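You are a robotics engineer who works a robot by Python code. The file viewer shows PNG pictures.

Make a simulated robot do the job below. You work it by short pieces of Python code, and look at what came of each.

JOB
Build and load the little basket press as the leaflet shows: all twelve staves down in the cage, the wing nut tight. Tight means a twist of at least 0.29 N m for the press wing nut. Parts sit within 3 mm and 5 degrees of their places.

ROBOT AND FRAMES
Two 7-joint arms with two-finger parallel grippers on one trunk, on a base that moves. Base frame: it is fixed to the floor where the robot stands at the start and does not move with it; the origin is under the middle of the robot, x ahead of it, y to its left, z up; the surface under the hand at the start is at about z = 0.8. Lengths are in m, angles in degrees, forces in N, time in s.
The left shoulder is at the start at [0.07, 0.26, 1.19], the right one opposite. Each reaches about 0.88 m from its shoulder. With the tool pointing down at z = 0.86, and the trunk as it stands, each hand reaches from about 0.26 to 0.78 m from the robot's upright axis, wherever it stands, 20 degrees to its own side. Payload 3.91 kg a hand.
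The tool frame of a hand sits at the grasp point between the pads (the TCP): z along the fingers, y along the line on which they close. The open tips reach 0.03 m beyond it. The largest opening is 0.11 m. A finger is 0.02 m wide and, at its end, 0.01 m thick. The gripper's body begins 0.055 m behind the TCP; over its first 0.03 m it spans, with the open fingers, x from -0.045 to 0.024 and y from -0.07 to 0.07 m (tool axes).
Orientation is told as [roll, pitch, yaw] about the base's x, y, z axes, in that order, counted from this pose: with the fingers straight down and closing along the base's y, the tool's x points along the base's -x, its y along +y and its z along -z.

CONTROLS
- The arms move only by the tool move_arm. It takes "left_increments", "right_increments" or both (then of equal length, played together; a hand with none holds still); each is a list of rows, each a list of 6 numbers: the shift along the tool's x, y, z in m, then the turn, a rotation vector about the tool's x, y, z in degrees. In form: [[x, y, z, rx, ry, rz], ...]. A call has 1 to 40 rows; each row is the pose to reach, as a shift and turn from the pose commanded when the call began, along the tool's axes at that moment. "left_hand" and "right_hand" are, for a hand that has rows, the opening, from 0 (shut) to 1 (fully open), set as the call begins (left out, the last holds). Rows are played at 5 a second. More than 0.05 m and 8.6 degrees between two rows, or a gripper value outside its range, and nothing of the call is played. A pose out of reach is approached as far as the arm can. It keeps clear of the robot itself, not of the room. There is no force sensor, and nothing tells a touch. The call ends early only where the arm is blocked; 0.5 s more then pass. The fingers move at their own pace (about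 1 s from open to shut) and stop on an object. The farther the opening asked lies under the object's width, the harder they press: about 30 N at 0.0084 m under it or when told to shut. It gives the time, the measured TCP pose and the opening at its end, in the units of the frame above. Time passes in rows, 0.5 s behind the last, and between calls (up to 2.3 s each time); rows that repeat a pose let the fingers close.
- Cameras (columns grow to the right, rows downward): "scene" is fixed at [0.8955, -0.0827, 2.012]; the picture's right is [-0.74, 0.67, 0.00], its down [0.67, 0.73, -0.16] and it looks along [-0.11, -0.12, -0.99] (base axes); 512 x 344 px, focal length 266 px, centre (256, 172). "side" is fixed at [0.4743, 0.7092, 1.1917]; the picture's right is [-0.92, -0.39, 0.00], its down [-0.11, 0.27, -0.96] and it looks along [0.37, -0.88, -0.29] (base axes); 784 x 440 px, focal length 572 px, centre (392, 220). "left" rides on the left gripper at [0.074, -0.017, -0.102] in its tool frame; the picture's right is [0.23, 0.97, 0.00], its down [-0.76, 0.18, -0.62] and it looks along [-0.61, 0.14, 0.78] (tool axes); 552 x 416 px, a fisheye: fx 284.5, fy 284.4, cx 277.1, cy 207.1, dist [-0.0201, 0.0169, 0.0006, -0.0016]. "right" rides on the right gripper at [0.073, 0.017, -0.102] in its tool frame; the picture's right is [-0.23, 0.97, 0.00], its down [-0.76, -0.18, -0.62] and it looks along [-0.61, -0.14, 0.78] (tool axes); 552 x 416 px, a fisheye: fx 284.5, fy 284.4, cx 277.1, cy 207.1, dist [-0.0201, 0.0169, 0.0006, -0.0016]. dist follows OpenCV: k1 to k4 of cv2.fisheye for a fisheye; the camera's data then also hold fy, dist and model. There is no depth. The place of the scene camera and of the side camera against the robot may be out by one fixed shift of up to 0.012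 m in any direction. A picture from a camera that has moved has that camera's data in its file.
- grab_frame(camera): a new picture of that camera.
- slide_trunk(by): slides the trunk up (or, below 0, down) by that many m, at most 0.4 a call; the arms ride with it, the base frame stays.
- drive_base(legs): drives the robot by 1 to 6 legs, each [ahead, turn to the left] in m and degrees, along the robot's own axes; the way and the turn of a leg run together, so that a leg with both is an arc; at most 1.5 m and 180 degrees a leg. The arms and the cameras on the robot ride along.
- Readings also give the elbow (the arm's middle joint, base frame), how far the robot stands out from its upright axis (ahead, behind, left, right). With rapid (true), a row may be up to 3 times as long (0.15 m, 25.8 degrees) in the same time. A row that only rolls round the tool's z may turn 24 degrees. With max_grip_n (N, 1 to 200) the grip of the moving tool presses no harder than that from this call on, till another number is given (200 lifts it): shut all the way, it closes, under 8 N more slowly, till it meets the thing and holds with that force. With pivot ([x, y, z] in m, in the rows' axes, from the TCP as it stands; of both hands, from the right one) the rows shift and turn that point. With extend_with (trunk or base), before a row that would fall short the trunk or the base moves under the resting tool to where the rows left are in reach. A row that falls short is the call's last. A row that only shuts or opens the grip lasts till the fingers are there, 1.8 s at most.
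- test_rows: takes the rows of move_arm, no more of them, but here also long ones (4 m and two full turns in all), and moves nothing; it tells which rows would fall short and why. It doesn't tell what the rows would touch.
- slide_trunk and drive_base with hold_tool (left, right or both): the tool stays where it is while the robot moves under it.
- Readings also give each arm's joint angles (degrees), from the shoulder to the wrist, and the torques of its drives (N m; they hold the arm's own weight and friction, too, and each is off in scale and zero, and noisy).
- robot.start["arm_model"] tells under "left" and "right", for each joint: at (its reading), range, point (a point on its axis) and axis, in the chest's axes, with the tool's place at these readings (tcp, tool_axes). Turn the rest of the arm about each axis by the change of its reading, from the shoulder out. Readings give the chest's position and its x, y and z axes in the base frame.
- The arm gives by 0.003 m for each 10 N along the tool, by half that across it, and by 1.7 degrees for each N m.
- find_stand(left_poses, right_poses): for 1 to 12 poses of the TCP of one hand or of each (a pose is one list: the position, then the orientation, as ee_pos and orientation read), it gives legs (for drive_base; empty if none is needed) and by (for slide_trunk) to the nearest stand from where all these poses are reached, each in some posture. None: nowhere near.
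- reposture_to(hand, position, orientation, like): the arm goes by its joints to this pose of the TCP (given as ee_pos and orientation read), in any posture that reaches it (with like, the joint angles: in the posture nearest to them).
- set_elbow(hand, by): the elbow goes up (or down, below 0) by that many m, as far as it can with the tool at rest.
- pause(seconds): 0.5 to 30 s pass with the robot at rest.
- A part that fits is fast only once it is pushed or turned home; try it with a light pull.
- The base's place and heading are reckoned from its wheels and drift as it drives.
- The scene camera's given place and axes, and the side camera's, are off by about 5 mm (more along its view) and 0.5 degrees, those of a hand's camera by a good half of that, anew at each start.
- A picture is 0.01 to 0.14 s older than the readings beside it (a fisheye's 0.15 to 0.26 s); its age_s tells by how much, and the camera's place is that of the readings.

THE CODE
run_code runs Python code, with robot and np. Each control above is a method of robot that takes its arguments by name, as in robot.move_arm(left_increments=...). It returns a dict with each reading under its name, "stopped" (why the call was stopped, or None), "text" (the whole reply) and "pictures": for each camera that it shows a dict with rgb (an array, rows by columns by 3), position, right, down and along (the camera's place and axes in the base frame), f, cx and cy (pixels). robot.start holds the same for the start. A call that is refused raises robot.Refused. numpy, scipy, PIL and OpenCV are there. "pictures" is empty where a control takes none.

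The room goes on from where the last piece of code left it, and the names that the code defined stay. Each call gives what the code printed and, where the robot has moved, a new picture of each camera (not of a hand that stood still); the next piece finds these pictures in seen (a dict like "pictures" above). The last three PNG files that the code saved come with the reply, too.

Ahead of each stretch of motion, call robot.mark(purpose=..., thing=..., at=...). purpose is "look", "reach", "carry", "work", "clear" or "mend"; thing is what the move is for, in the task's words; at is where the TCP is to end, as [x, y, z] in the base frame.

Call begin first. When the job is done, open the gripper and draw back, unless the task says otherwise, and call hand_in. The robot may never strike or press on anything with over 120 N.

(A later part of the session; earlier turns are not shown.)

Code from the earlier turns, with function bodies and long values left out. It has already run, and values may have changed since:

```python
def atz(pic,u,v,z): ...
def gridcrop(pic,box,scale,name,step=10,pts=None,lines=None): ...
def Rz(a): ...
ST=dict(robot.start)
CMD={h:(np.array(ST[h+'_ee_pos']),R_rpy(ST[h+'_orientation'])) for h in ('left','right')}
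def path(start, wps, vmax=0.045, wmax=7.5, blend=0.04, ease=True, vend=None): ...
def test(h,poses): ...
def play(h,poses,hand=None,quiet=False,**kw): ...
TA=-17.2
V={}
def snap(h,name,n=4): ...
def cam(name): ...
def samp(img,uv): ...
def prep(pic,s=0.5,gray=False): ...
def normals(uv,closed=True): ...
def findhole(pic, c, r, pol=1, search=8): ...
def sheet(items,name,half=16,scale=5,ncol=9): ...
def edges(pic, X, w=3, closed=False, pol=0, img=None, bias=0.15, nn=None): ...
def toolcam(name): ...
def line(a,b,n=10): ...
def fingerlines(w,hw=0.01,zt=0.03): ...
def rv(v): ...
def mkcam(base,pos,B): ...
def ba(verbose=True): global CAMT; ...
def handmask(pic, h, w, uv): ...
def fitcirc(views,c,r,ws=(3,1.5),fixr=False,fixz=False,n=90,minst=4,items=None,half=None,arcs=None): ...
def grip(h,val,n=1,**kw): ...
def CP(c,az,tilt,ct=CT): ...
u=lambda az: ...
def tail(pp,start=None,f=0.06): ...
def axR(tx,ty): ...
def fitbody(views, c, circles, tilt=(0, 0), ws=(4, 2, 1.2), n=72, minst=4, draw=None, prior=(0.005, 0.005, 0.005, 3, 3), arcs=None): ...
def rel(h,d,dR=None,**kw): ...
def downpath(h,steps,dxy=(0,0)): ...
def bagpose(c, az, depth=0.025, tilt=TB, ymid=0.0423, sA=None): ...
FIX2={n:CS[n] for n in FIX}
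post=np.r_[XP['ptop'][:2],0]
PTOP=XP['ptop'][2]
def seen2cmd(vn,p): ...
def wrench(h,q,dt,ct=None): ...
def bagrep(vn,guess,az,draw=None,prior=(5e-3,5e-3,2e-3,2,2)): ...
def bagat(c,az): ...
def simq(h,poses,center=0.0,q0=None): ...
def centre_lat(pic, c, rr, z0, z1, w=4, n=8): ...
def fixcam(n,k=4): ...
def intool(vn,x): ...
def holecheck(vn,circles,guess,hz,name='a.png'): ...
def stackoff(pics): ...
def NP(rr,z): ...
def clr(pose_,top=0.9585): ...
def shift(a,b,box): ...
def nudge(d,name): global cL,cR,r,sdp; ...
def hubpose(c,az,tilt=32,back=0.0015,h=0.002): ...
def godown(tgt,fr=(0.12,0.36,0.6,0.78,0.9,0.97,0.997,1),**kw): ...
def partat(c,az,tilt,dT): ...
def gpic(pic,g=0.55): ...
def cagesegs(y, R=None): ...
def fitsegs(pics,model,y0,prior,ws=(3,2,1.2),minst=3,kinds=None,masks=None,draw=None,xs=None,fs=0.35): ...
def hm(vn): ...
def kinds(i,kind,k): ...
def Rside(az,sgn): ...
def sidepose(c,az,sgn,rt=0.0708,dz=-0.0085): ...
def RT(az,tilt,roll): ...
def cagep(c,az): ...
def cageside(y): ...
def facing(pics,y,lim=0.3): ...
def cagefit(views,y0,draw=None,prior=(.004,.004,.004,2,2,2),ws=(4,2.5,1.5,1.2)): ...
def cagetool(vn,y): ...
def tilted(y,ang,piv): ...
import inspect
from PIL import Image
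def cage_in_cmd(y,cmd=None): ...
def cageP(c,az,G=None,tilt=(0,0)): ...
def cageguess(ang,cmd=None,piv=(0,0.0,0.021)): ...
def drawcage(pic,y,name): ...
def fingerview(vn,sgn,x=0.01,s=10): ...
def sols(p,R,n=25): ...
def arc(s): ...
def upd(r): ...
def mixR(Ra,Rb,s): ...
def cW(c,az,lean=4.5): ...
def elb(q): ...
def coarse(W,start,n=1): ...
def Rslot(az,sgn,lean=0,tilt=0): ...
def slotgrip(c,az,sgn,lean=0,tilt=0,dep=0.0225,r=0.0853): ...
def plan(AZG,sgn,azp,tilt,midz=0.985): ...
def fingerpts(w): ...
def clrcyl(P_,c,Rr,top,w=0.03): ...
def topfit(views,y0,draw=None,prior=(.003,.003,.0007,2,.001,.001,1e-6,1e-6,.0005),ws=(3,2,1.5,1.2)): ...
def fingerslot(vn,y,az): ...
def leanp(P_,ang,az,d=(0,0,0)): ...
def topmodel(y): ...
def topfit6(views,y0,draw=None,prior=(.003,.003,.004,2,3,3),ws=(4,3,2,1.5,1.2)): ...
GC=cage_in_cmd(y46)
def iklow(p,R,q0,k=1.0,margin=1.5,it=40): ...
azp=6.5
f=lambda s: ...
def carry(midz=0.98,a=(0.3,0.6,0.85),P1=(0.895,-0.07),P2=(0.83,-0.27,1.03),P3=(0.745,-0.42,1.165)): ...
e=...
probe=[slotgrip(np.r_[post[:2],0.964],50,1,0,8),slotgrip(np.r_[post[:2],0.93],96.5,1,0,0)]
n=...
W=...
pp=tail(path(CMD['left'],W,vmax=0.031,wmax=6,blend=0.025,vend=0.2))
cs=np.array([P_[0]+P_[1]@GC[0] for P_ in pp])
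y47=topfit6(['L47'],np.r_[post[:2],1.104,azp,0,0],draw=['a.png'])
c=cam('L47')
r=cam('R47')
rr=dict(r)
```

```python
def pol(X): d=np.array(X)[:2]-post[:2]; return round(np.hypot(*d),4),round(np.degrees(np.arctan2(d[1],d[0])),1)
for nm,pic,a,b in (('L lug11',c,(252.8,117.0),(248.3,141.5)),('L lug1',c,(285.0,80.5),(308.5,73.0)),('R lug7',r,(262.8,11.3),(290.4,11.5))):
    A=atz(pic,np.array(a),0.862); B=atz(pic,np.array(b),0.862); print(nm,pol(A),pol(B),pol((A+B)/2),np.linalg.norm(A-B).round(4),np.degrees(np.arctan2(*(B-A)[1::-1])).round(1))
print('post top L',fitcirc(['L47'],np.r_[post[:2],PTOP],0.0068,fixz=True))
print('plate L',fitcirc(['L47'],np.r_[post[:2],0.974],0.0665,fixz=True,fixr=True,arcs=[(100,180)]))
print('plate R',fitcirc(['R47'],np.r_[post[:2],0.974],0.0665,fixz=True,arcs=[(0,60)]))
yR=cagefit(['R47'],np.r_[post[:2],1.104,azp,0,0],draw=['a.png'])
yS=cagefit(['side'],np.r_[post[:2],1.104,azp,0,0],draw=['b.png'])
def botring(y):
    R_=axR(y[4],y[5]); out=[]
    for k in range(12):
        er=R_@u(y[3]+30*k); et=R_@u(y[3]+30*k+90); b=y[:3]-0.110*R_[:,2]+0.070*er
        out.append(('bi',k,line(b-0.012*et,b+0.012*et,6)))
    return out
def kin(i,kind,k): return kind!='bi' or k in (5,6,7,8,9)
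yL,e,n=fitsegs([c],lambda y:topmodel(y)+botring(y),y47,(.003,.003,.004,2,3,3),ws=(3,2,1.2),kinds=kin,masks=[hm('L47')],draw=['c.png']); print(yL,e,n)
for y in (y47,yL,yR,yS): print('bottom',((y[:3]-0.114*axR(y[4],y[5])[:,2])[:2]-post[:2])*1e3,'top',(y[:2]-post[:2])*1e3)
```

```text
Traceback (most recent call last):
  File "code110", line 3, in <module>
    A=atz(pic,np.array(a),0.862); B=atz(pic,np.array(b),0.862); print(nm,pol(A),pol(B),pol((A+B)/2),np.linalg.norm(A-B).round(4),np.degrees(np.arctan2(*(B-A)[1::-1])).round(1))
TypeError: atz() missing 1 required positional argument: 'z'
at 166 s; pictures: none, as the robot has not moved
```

```python
for nm,pic,a,b in (('L lug11',c,(252.8,117.0),(248.3,141.5)),('L lug1',c,(285.0,80.5),(308.5,73.0)),('R lug7',r,(262.8,11.3),(290.4,11.5))):
    A=atz(pic,a[0]-.5,a[1]-.5,0.862); B=atz(pic,b[0]-.5,b[1]-.5,0.862); print(nm,pol(A),pol(B),pol((A+B)/2),np.linalg.norm(A-B).round(4),np.degrees(np.arctan2(*(B-A)[1::-1])).round(1))
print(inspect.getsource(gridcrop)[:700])
print('post top L',fitcirc(['L47'],np.r_[post[:2],PTOP],0.0068,fixz=True))
print('plate L',fitcirc(['L47'],np.r_[post[:2],0.974],0.0665,fixz=True,fixr=True,arcs=[(100,180)]))
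print('plate R',fitcirc(['R47'],np.r_[post[:2],0.974],0.0665,fixz=True,arcs=[(0,60)]))
yR=cagefit(['R47'],np.r_[post[:2],1.104,azp,0,0],draw=['a.png'])
yS=cagefit(['side'],np.r_[post[:2],1.104,azp,0,0],draw=['b.png'])
def botring(y):
    R_=axR(y[4],y[5]); out=[]
    for k in range(12):
        er=R_@u(y[3]+30*k); et=R_@u(y[3]+30*k+90); b=y[:3]-0.110*R_[:,2]+0.070*er
        out.append(('bi',k,line(b-0.012*et,b+0.012*et,6)))
    return out
def kin(i,kind,k): return kind!='bi' or k in (5,6,7,8,9)
yL,e,n=fitsegs([c],lambda y:topmodel(y)+botring(y),y47,(.003,.003,.004,2,3,3),ws=(3,2,1.2),kinds=kin,masks=[hm('L47')],draw=['c.png']); print(yL,e,n)
for y in (y47,yL,yR,yS): print('bottom',((y[:3]-0.114*axR(y[4],y[5])[:,2])[:2]-post[:2])*1e3,'top',(y[:2]-post[:2])*1e3)
```

```text
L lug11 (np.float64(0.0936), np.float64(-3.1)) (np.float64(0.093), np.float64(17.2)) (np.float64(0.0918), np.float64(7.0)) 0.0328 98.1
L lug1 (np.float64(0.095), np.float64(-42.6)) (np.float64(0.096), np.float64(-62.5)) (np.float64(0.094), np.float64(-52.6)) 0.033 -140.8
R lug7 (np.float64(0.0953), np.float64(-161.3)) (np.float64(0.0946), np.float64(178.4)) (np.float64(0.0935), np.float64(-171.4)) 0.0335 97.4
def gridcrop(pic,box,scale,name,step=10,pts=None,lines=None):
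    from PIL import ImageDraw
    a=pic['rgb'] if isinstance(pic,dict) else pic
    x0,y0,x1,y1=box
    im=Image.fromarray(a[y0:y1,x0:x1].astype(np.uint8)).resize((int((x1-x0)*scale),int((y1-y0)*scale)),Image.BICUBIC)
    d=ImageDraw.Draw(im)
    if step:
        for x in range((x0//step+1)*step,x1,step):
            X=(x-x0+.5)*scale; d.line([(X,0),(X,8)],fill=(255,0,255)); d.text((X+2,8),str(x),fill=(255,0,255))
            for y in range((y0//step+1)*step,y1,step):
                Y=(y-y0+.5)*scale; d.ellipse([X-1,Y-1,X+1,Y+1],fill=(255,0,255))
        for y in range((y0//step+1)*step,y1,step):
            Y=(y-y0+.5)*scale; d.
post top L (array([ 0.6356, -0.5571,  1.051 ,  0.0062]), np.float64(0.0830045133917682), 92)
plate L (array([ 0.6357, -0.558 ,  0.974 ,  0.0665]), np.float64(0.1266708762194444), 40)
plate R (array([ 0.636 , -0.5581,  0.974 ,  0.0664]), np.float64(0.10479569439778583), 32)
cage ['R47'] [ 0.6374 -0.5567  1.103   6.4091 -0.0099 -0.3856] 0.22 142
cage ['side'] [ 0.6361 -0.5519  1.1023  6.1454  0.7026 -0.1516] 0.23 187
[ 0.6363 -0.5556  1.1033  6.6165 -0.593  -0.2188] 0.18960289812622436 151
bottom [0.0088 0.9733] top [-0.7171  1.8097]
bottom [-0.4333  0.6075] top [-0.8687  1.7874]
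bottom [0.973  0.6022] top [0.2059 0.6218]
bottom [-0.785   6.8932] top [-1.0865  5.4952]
at 166 s; pictures: a.png, b.png, c.png
```

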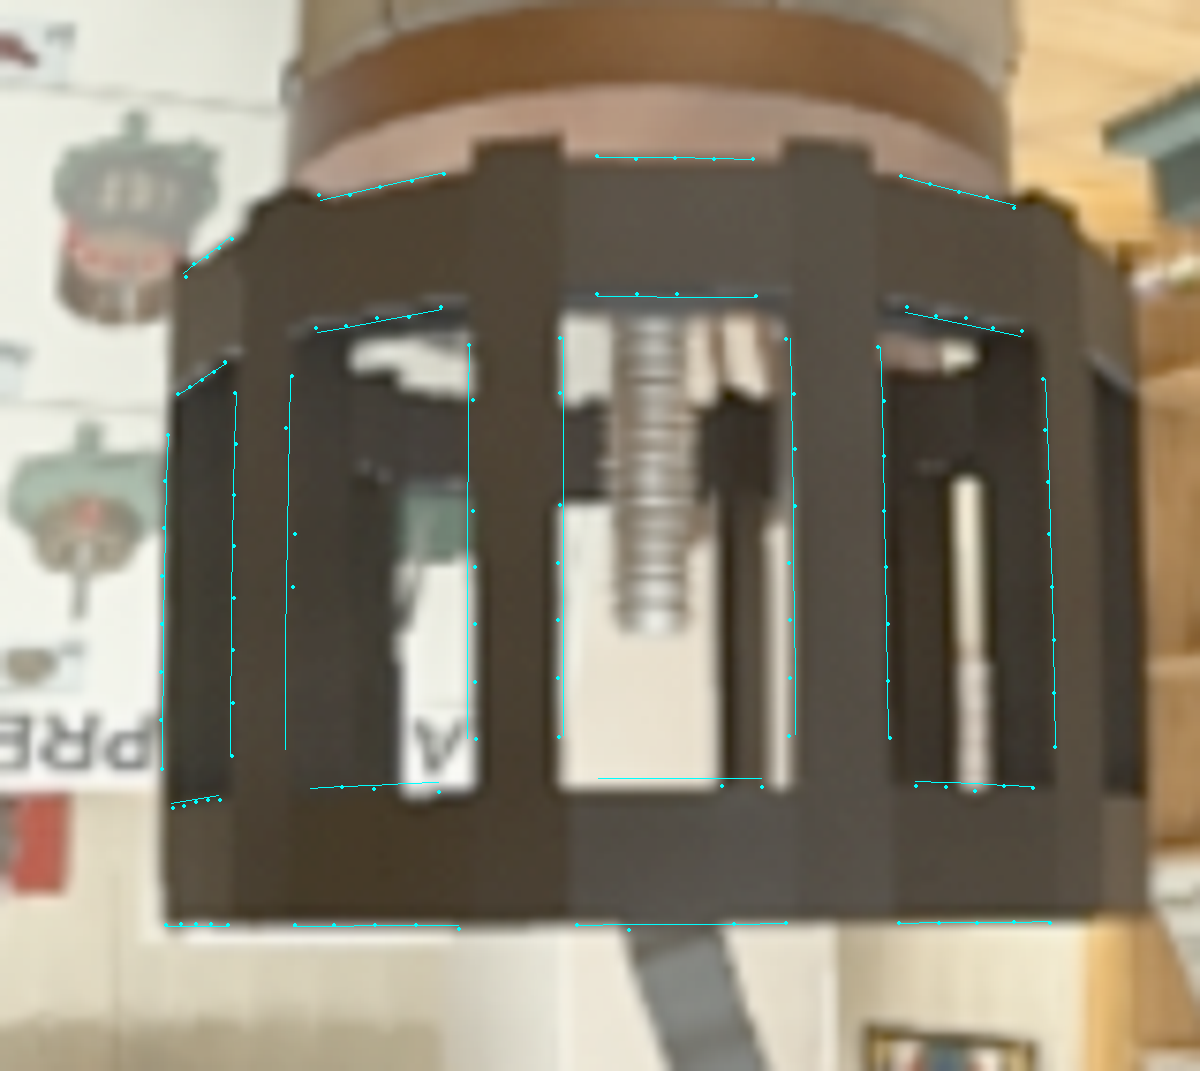

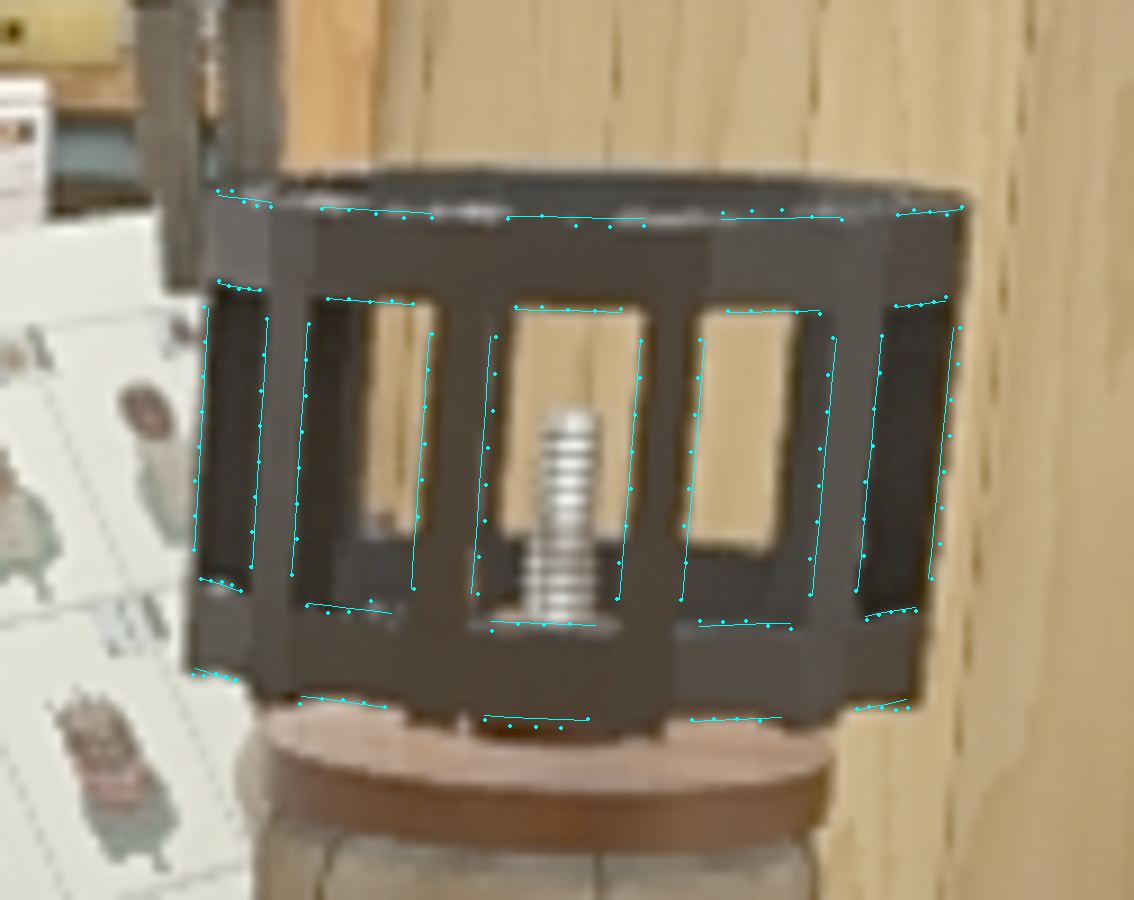

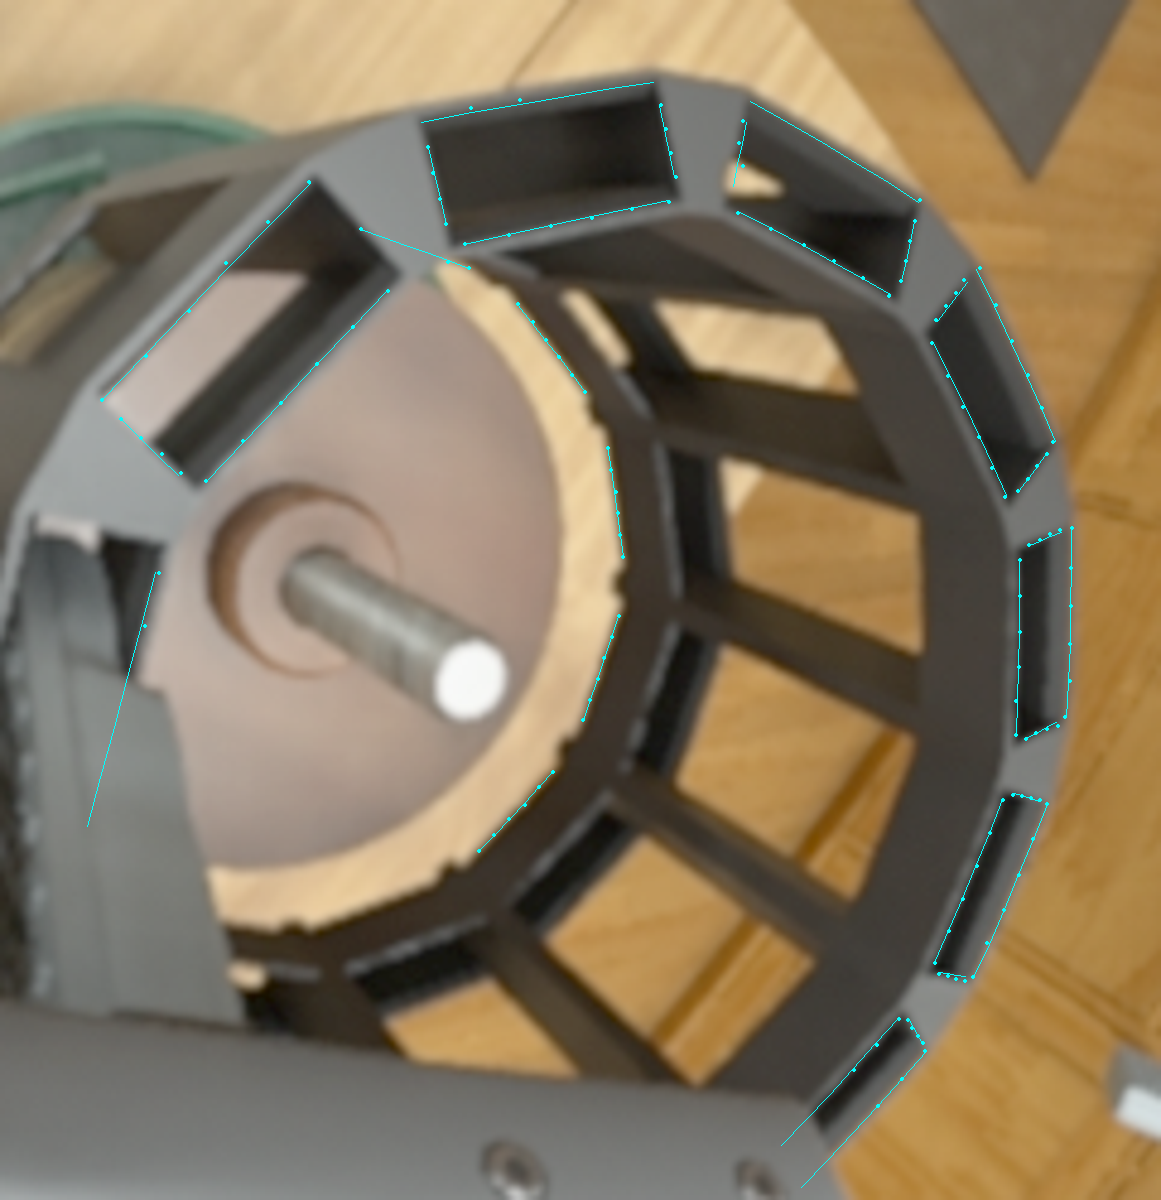

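```python
yc=np.r_[0.6363,-0.5558,1.1033,6.55,-0.4,-0.3]; GC=cage_in_cmd(yc)
cc=np.array([0.6357,-0.5572]); azp=7.7; tq0=np.array(ST['left_joint torques'])
zs=[1.1015,1.096,1.089,1.080,1.067,1.051,1.034,1.018,1.004,0.994,0.988,0.9852,0.985]
pp=[cageP(np.r_[cc,z],azp) for z in zs]; pp[0]=((pp[0][0]+CMD['left'][0])/2,mixR(CMD['left'][1],pp[0][1],0.6))
play('left',pp)
snap('left','L48'); snap('right','R48'); fixcam('side')
y48=topfit6(['L48'],np.r_[cc,0.985,azp,0,0])
print('post top L',fitcirc(['L48'],np.r_[cc,PTOP],0.0064,fixz=True))
print('plate L',fitcirc(['L48'],np.r_[cc,0.974],0.0665,fixz=True,fixr=True))
yR=cagefit(['R48'],np.r_[post[:2],0.985,azp,0,0])
gridcrop(gpic(cam('R48'),0.6),(185,0,365,185),6,'b.png',0)
Image.fromarray(V['L48']['rgb']).resize((1380,1040),Image.BICUBIC).save('a.png')
```

```text
t=169.4 stopped=None
 left p=[ 0.7215 -0.5412  0.9905] rpy=[4.0, 17.6, 99.1] w=0.0035 err mm=[-0.6  0.2  0.3] deg=[ 0.1  0.  -0.2]
   q=[78.5, 37.1, -103.3, 83.2, -51.6, -13.4, -58.0] tq=[26.54, 0.66, 10.61, 1.67, 2.05, 0.12, 0.16]
top6 ['L48'] [ 0.6354 -0.5578  0.9851  7.5267  0.3876  0.3309] 0.22 118
post top L (array([ 0.6346, -0.5581,  1.051 ,  0.0062]), np.float64(0.08814050761985631), 91)
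plate L (array([ 0.6355, -0.5599,  0.974 ,  0.0665]), np.float64(0.16272363797126738), 35)
cage ['R48'] [ 0.6395 -0.5568  0.9842  7.4226  0.484   1.0772] 0.2 155
at 169 s; pictures: scene, left, side, b.png, a.png
```

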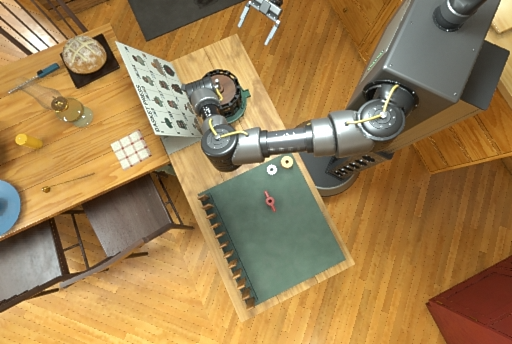

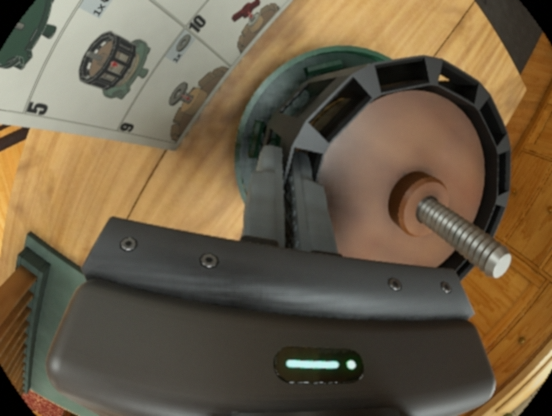

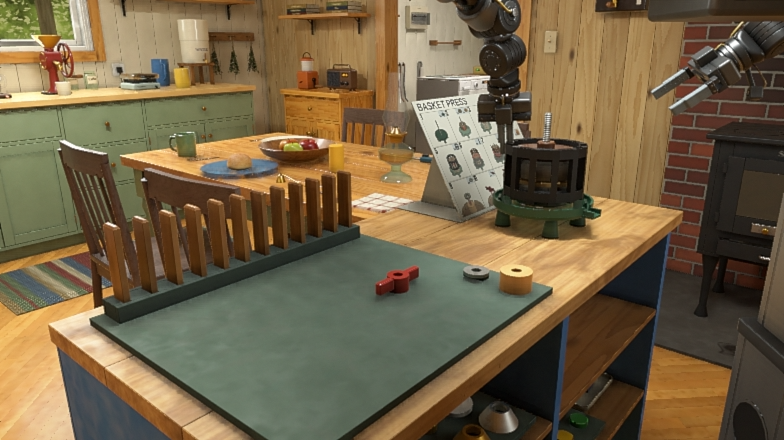

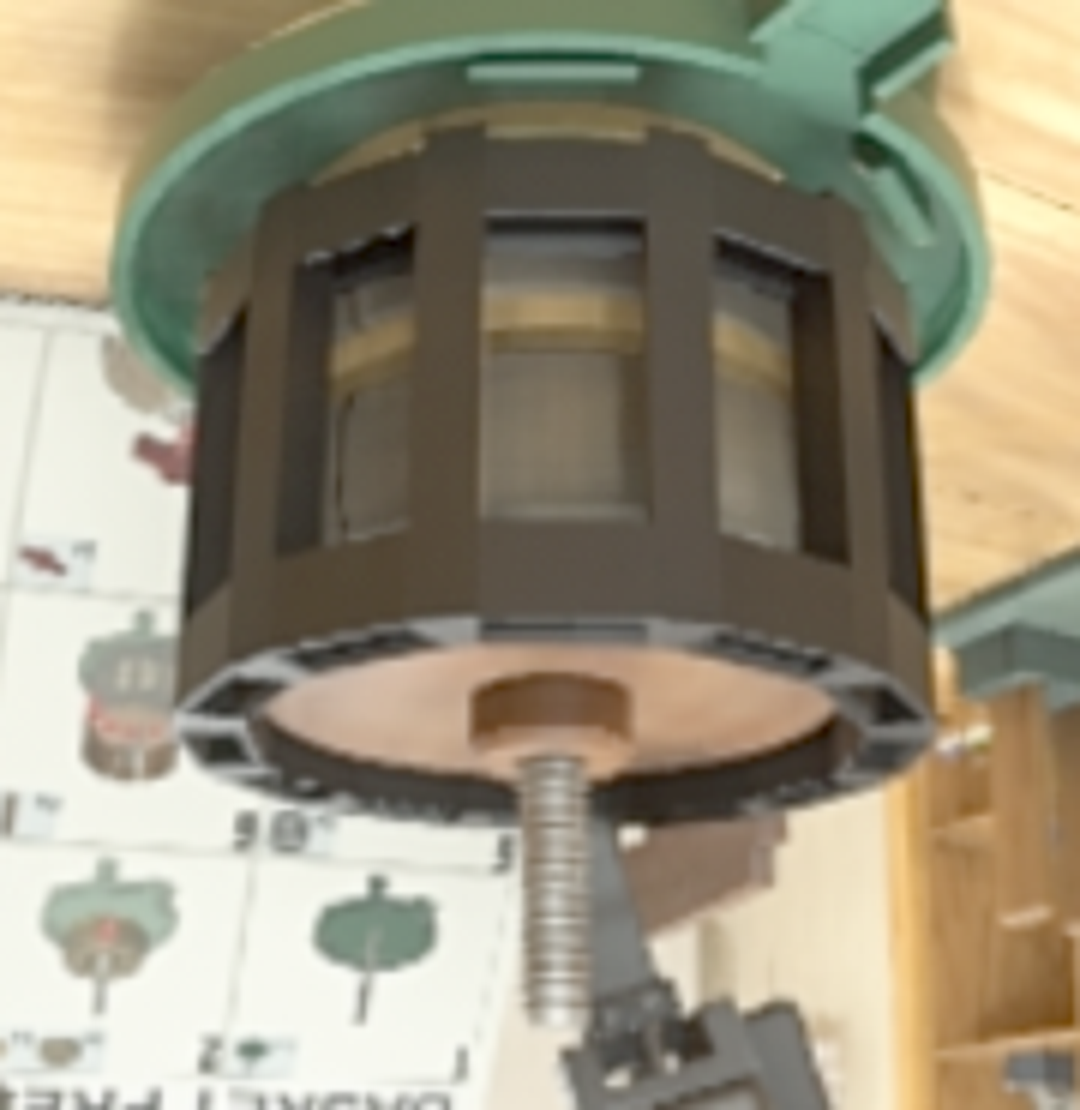

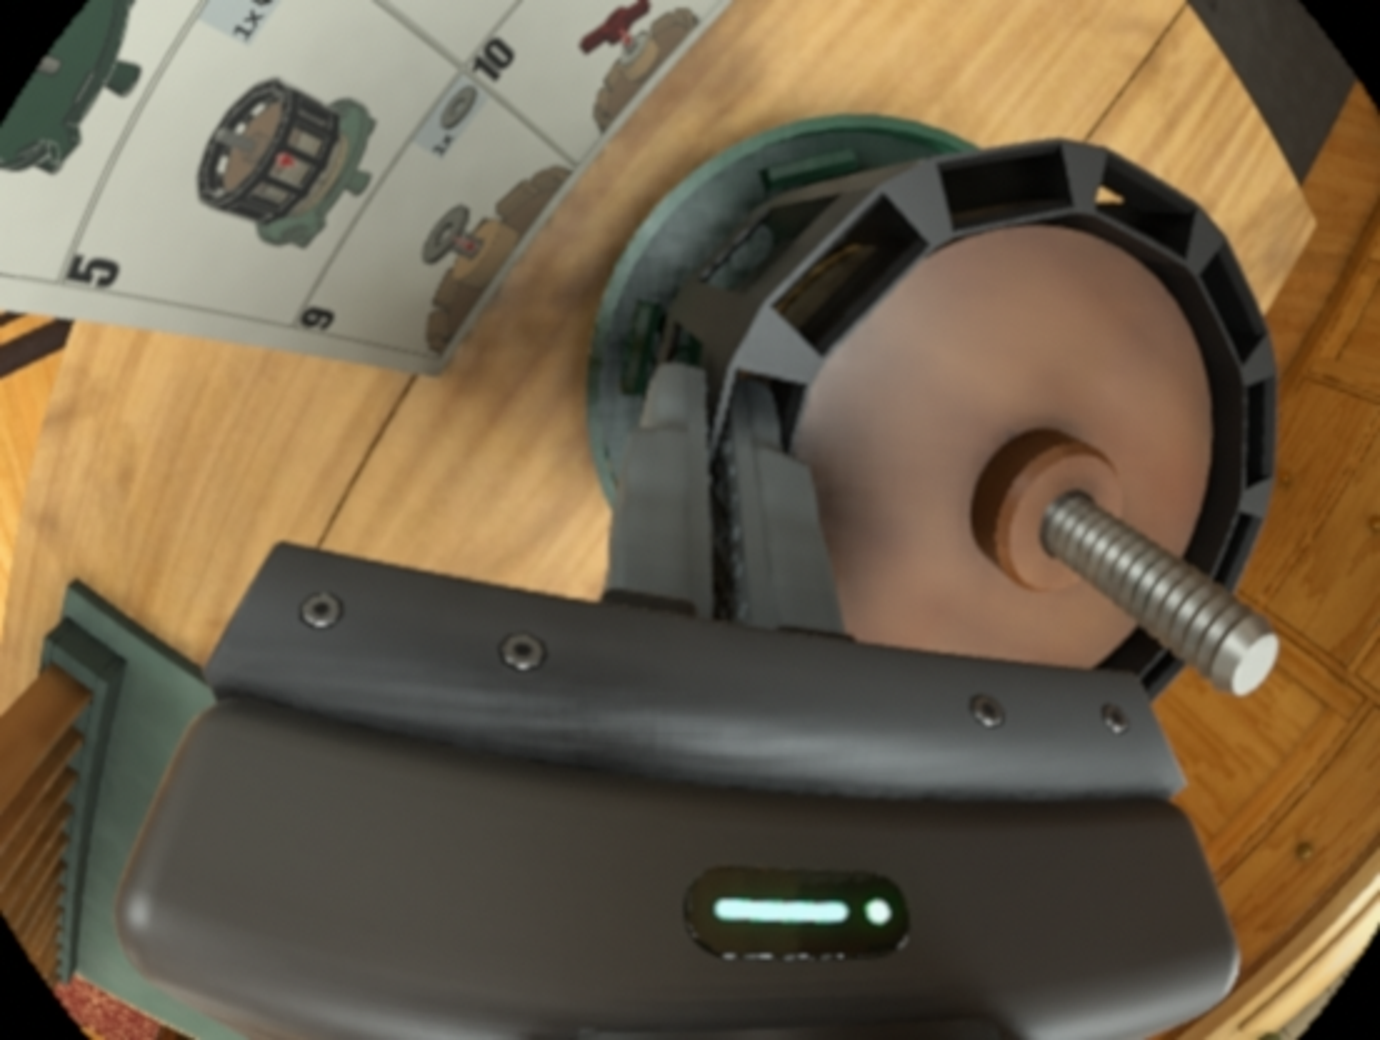

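```python
tq0=np.array(ST['left_joint torques']); pa,Ra=CMD['left']
Rb=Rz(0.2)@Ra; cc0=pa+Ra@GC[0]
pp=[(cc0+[0,-0.0008*min(1,3*s),-0.0228*s]-Rb@GC[0],Rb) for s in (0.1,0.3,0.5,0.68,0.82,0.93,0.995,1)]
play('left',pp)
print(wrench('left',ST['left_joint angles'],np.array(ST['left_joint torques'])-tq0,ct=GC[0]))
snap('left','L49'); snap('right','R49'); fixcam('side')
y49=topfit6(['L49'],np.r_[cc,0.964,azp,0,0])
print('post top L',fitcirc(['L49'],np.r_[0.6346,-0.5581,PTOP],0.0064,fixz=True))
yR=cagefit(['R49'],np.r_[post[:2],0.964,azp,0,0])
gridcrop(gpic(cam('R49'),0.6),(185,0,365,165),6,'b.png',0)
gridcrop(gpic(cam('L49'),0.55),(225,30,405,200),6,'a.png',0)
```

```text
t=171.4 stopped=None
 left p=[ 0.7222 -0.5424  0.9692] rpy=[4.1, 17.9, 99.5] w=0.0035 err mm=[ 0.2 -0.5  1.8] deg=[-0.2  0.1 -0.1]
   q=[76.3, 36.2, -103.6, 80.7, -49.2, -13.8, -59.4] tq=[25.78, 0.16, 9.47, 2.23, 1.92, 0.26, 0.21]
(array([ 1.388 , -0.8596,  1.7102]), array([ 0.1386,  0.0067, -0.1915]), array([-0.5694, -0.0143,  0.5592, -0.1101, -0.0235, -0.002 , -0.0086]))
top6 ['L49'] [ 0.6356 -0.5579  0.9656  9.1868 -0.3955 -1.1174] 0.33 90
post top L (array([ 0.6374, -0.5577,  1.051 ,  0.006 ]), np.float64(0.15956812589640393), 92)
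cage ['R49'] [ 0.6392 -0.5589  0.9645  7.988   0.4144  1.1945] 0.18 152
at 171 s; pictures: scene, left, side, b.png, a.png
```

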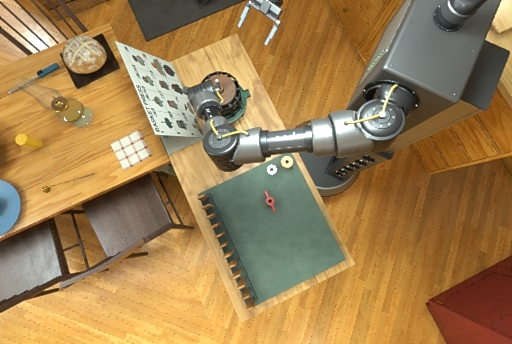

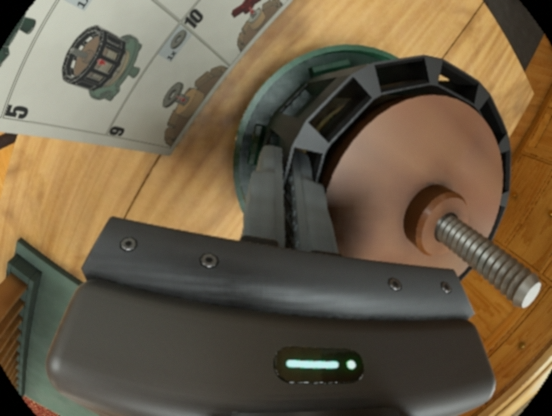

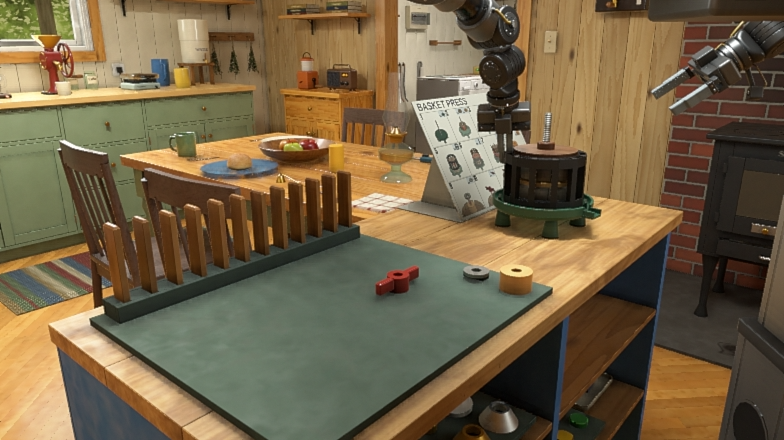

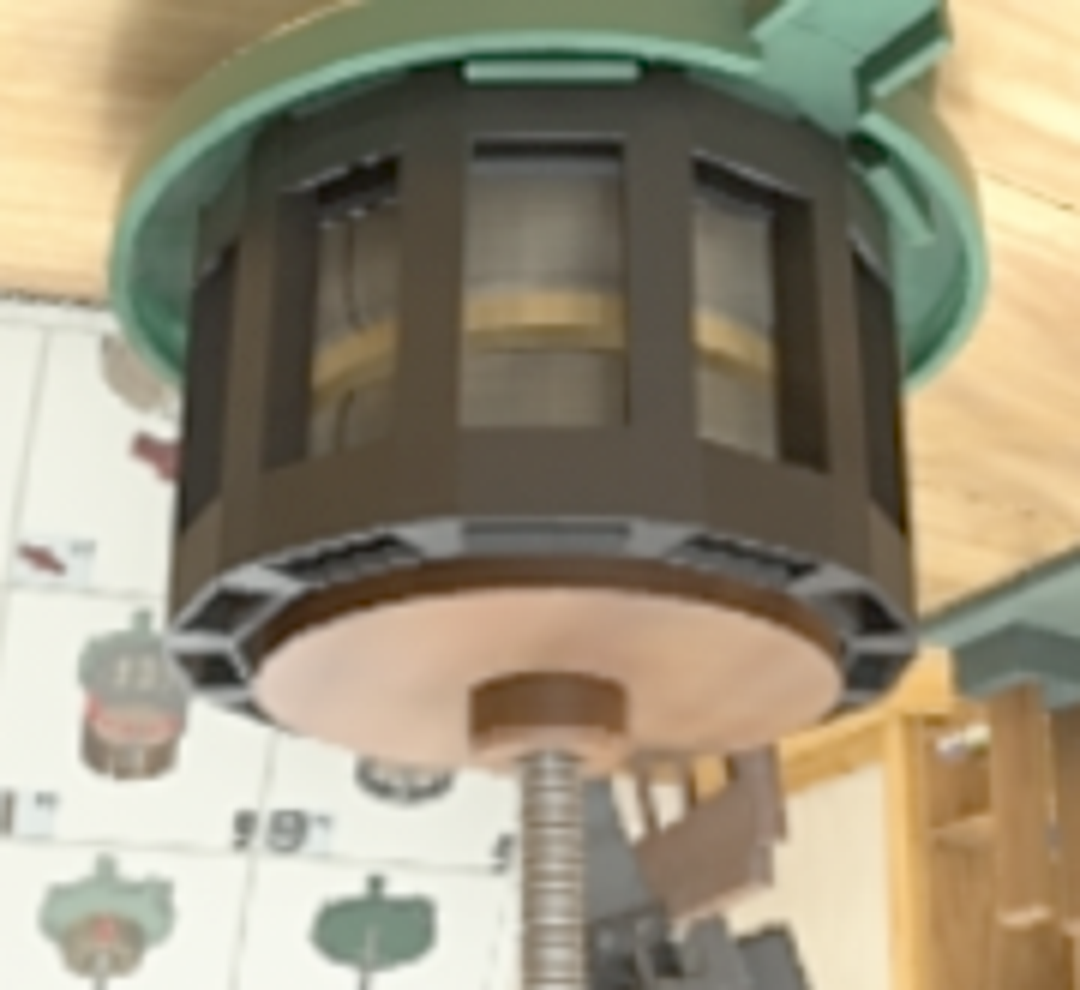

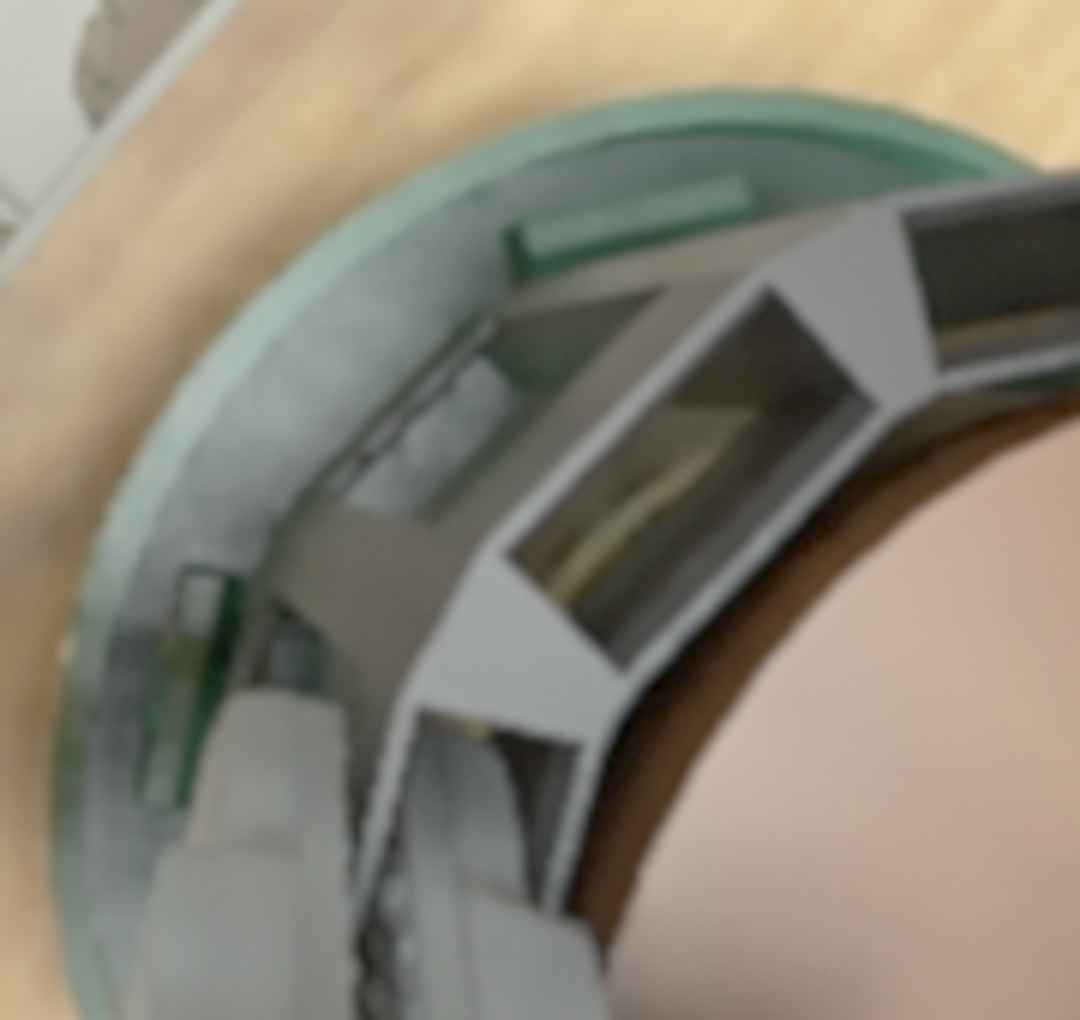

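```python
pa,Ra=CMD['left']; tgt=leanp(CMD['left'],-1.0,azp,(0,0.0006,-0.0032))
play('left',[((pa+tgt[0])/2,mixR(Ra,tgt[1],0.5)),tgt])
print(wrench('left',ST['left_joint angles'],np.array(ST['left_joint torques'])-tq0,ct=GC[0]))
snap('left','L50'); snap('right','R50'); fixcam('side')
y50=topfit6(['L50'],np.r_[cc,0.964,azp,0,0],draw=['a.png'])
print('post top L',fitcirc(['L50'],np.r_[0.6366,-0.5577,PTOP],0.0064,fixz=True))
yR=cagefit(['R50'],np.r_[post[:2],0.964,azp,0,0])
print(shift(V['R49']['rgb'],V['R50']['rgb'],(225,35,330,95)),shift(V['R49']['rgb'],V['R50']['rgb'],(310,0,350,20)))
gridcrop(gpic(cam('R50'),0.6),(185,0,365,165),6,'b.png',0)
```

```text
t=172.0 stopped=None
 left p=[ 0.7197 -0.5408  0.9694] rpy=[3.5, 18.2, 99.4] w=0.0035 err mm=[-2.1  0.5  5.2] deg=[-0.5  0.5  0. ]
   q=[76.2, 36.1, -103.8, 81.0, -49.1, -14.7, -59.4] tq=[22.05, 1.37, 7.28, 2.24, 1.85, 0.0, 0.02]
(array([ 0.9203, -1.9105,  8.96  ]), array([ 1.1416, -0.4882, -0.1299]), array([-0.2656, -0.9216,  0.7505, -0.3299, -0.0893,  0.0033, -0.0037]))
top6 ['L50'] [ 0.6353 -0.5581  0.964   7.9921 -0.3305 -0.362 ] 0.31 105
post top L (array([ 0.6354, -0.5569,  1.051 ,  0.0061]), np.float64(0.07939624281812213), 92)
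cage ['R50'] [ 0.6396 -0.5588  0.9641  7.9495  0.401   1.0384] 0.13 149
Traceback (most recent call last):
  File "code114", line 8, in <module>
    print(shift(V['R49']['rgb'],V['R50']['rgb'],(225,35,330,95)),shift(V['R49']['rgb'],V['R50']['rgb'],(310,0,350,20)))
          ~~~~~^^^^^^^^^^^^^^^^^^^^^^^^^^^^^^^^^^^^^^^^^^^^^^^^^
  File "code67", line 8, in shift
    x0,y0,x1,y1=box; A=cv2.cvtColor(a['rgb'],cv2.COLOR_RGB2GRAY).astype(np.float32); B=cv2.cvtColor(b['rgb'],cv2.COLOR_RGB2GRAY).astype(np.float32)
                                    ~^^^^^^^
IndexError: only integers, slices (`:`), ellipsis (`...`), numpy.newaxis (`None`) and integer or boolean arrays are valid indices
at 172 s; pictures: scene, side, a.png
```

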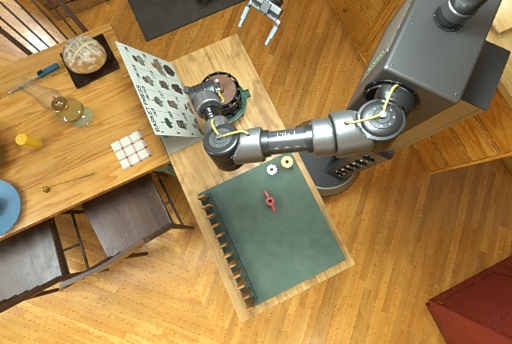

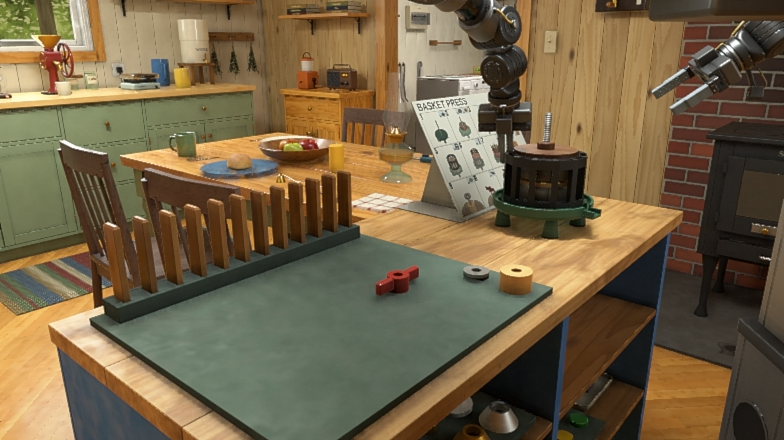

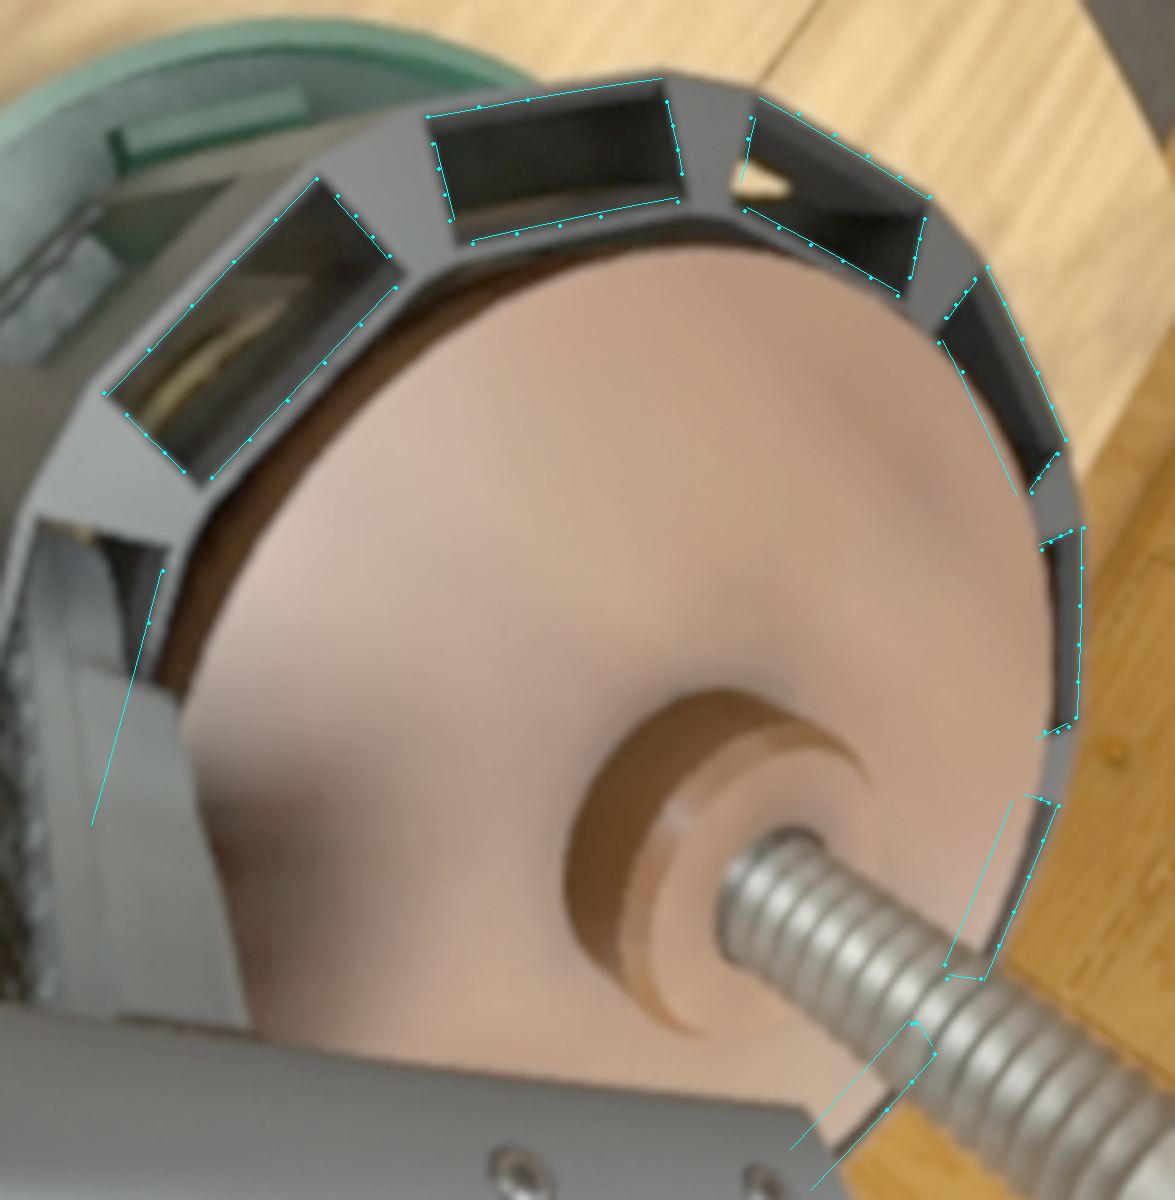

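```python
fixcam('side'); fixcam('scene')
gridcrop(gpic(FIX2['side'],0.7),(90,160,370,330),5.5,'a.png',10)
Image.fromarray(gpic(cam('L33'),0.7)['rgb']).resize((1656,1248),Image.BICUBIC).save('b.png')
Image.fromarray(gpic(cam('L25'),0.7)['rgb']).resize((1656,1248),Image.BICUBIC).save('c.png')
print(TA,[ (n,V[n]['p'].round(2)) for n in V if n[0]=='L' and V[n]['p'][0]>0.8])
```

```text
-17.2 [('L9', array([0.82, 0.25, 0.93])), ('L10', array([0.83, 0.25, 0.88])), ('L11', array([0.83, 0.25, 0.89])), ('L12', array([0.83, 0.25, 0.88])), ('L13', array([0.83, 0.25, 0.86])), ('L14', array([0.83, 0.25, 0.86])), ('L15', array([0.83, 0.25, 0.89])), ('L25', array([ 0.91, -0.17,  0.91])), ('L26', array([ 0.91, -0.17,  0.86])), ('L33', array([ 0.96, -0.04,  0.91])), ('L34', array([ 0.96, -0.05,  0.86])), ('L37', array([0.83, 0.19, 0.92])), ('L38', array([0.87, 0.18, 0.92])), ('L39', array([0.88, 0.18, 0.94])), ('L40', array([0.88, 0.18, 0.94])), ('L41', array([0.86, 0.15, 0.97])), ('L42', array([0.82, 0.16, 0.92])), ('L43', array([0.92, 0.22, 0.98])), ('L44', array([0.93, 0.22, 0.96])), ('L45', array([0.93, 0.22, 0.93])), ('L46', array([0.94, 0.22, 0.95]))]
at 172 s; pictures: a.png, b.png, c.png
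```

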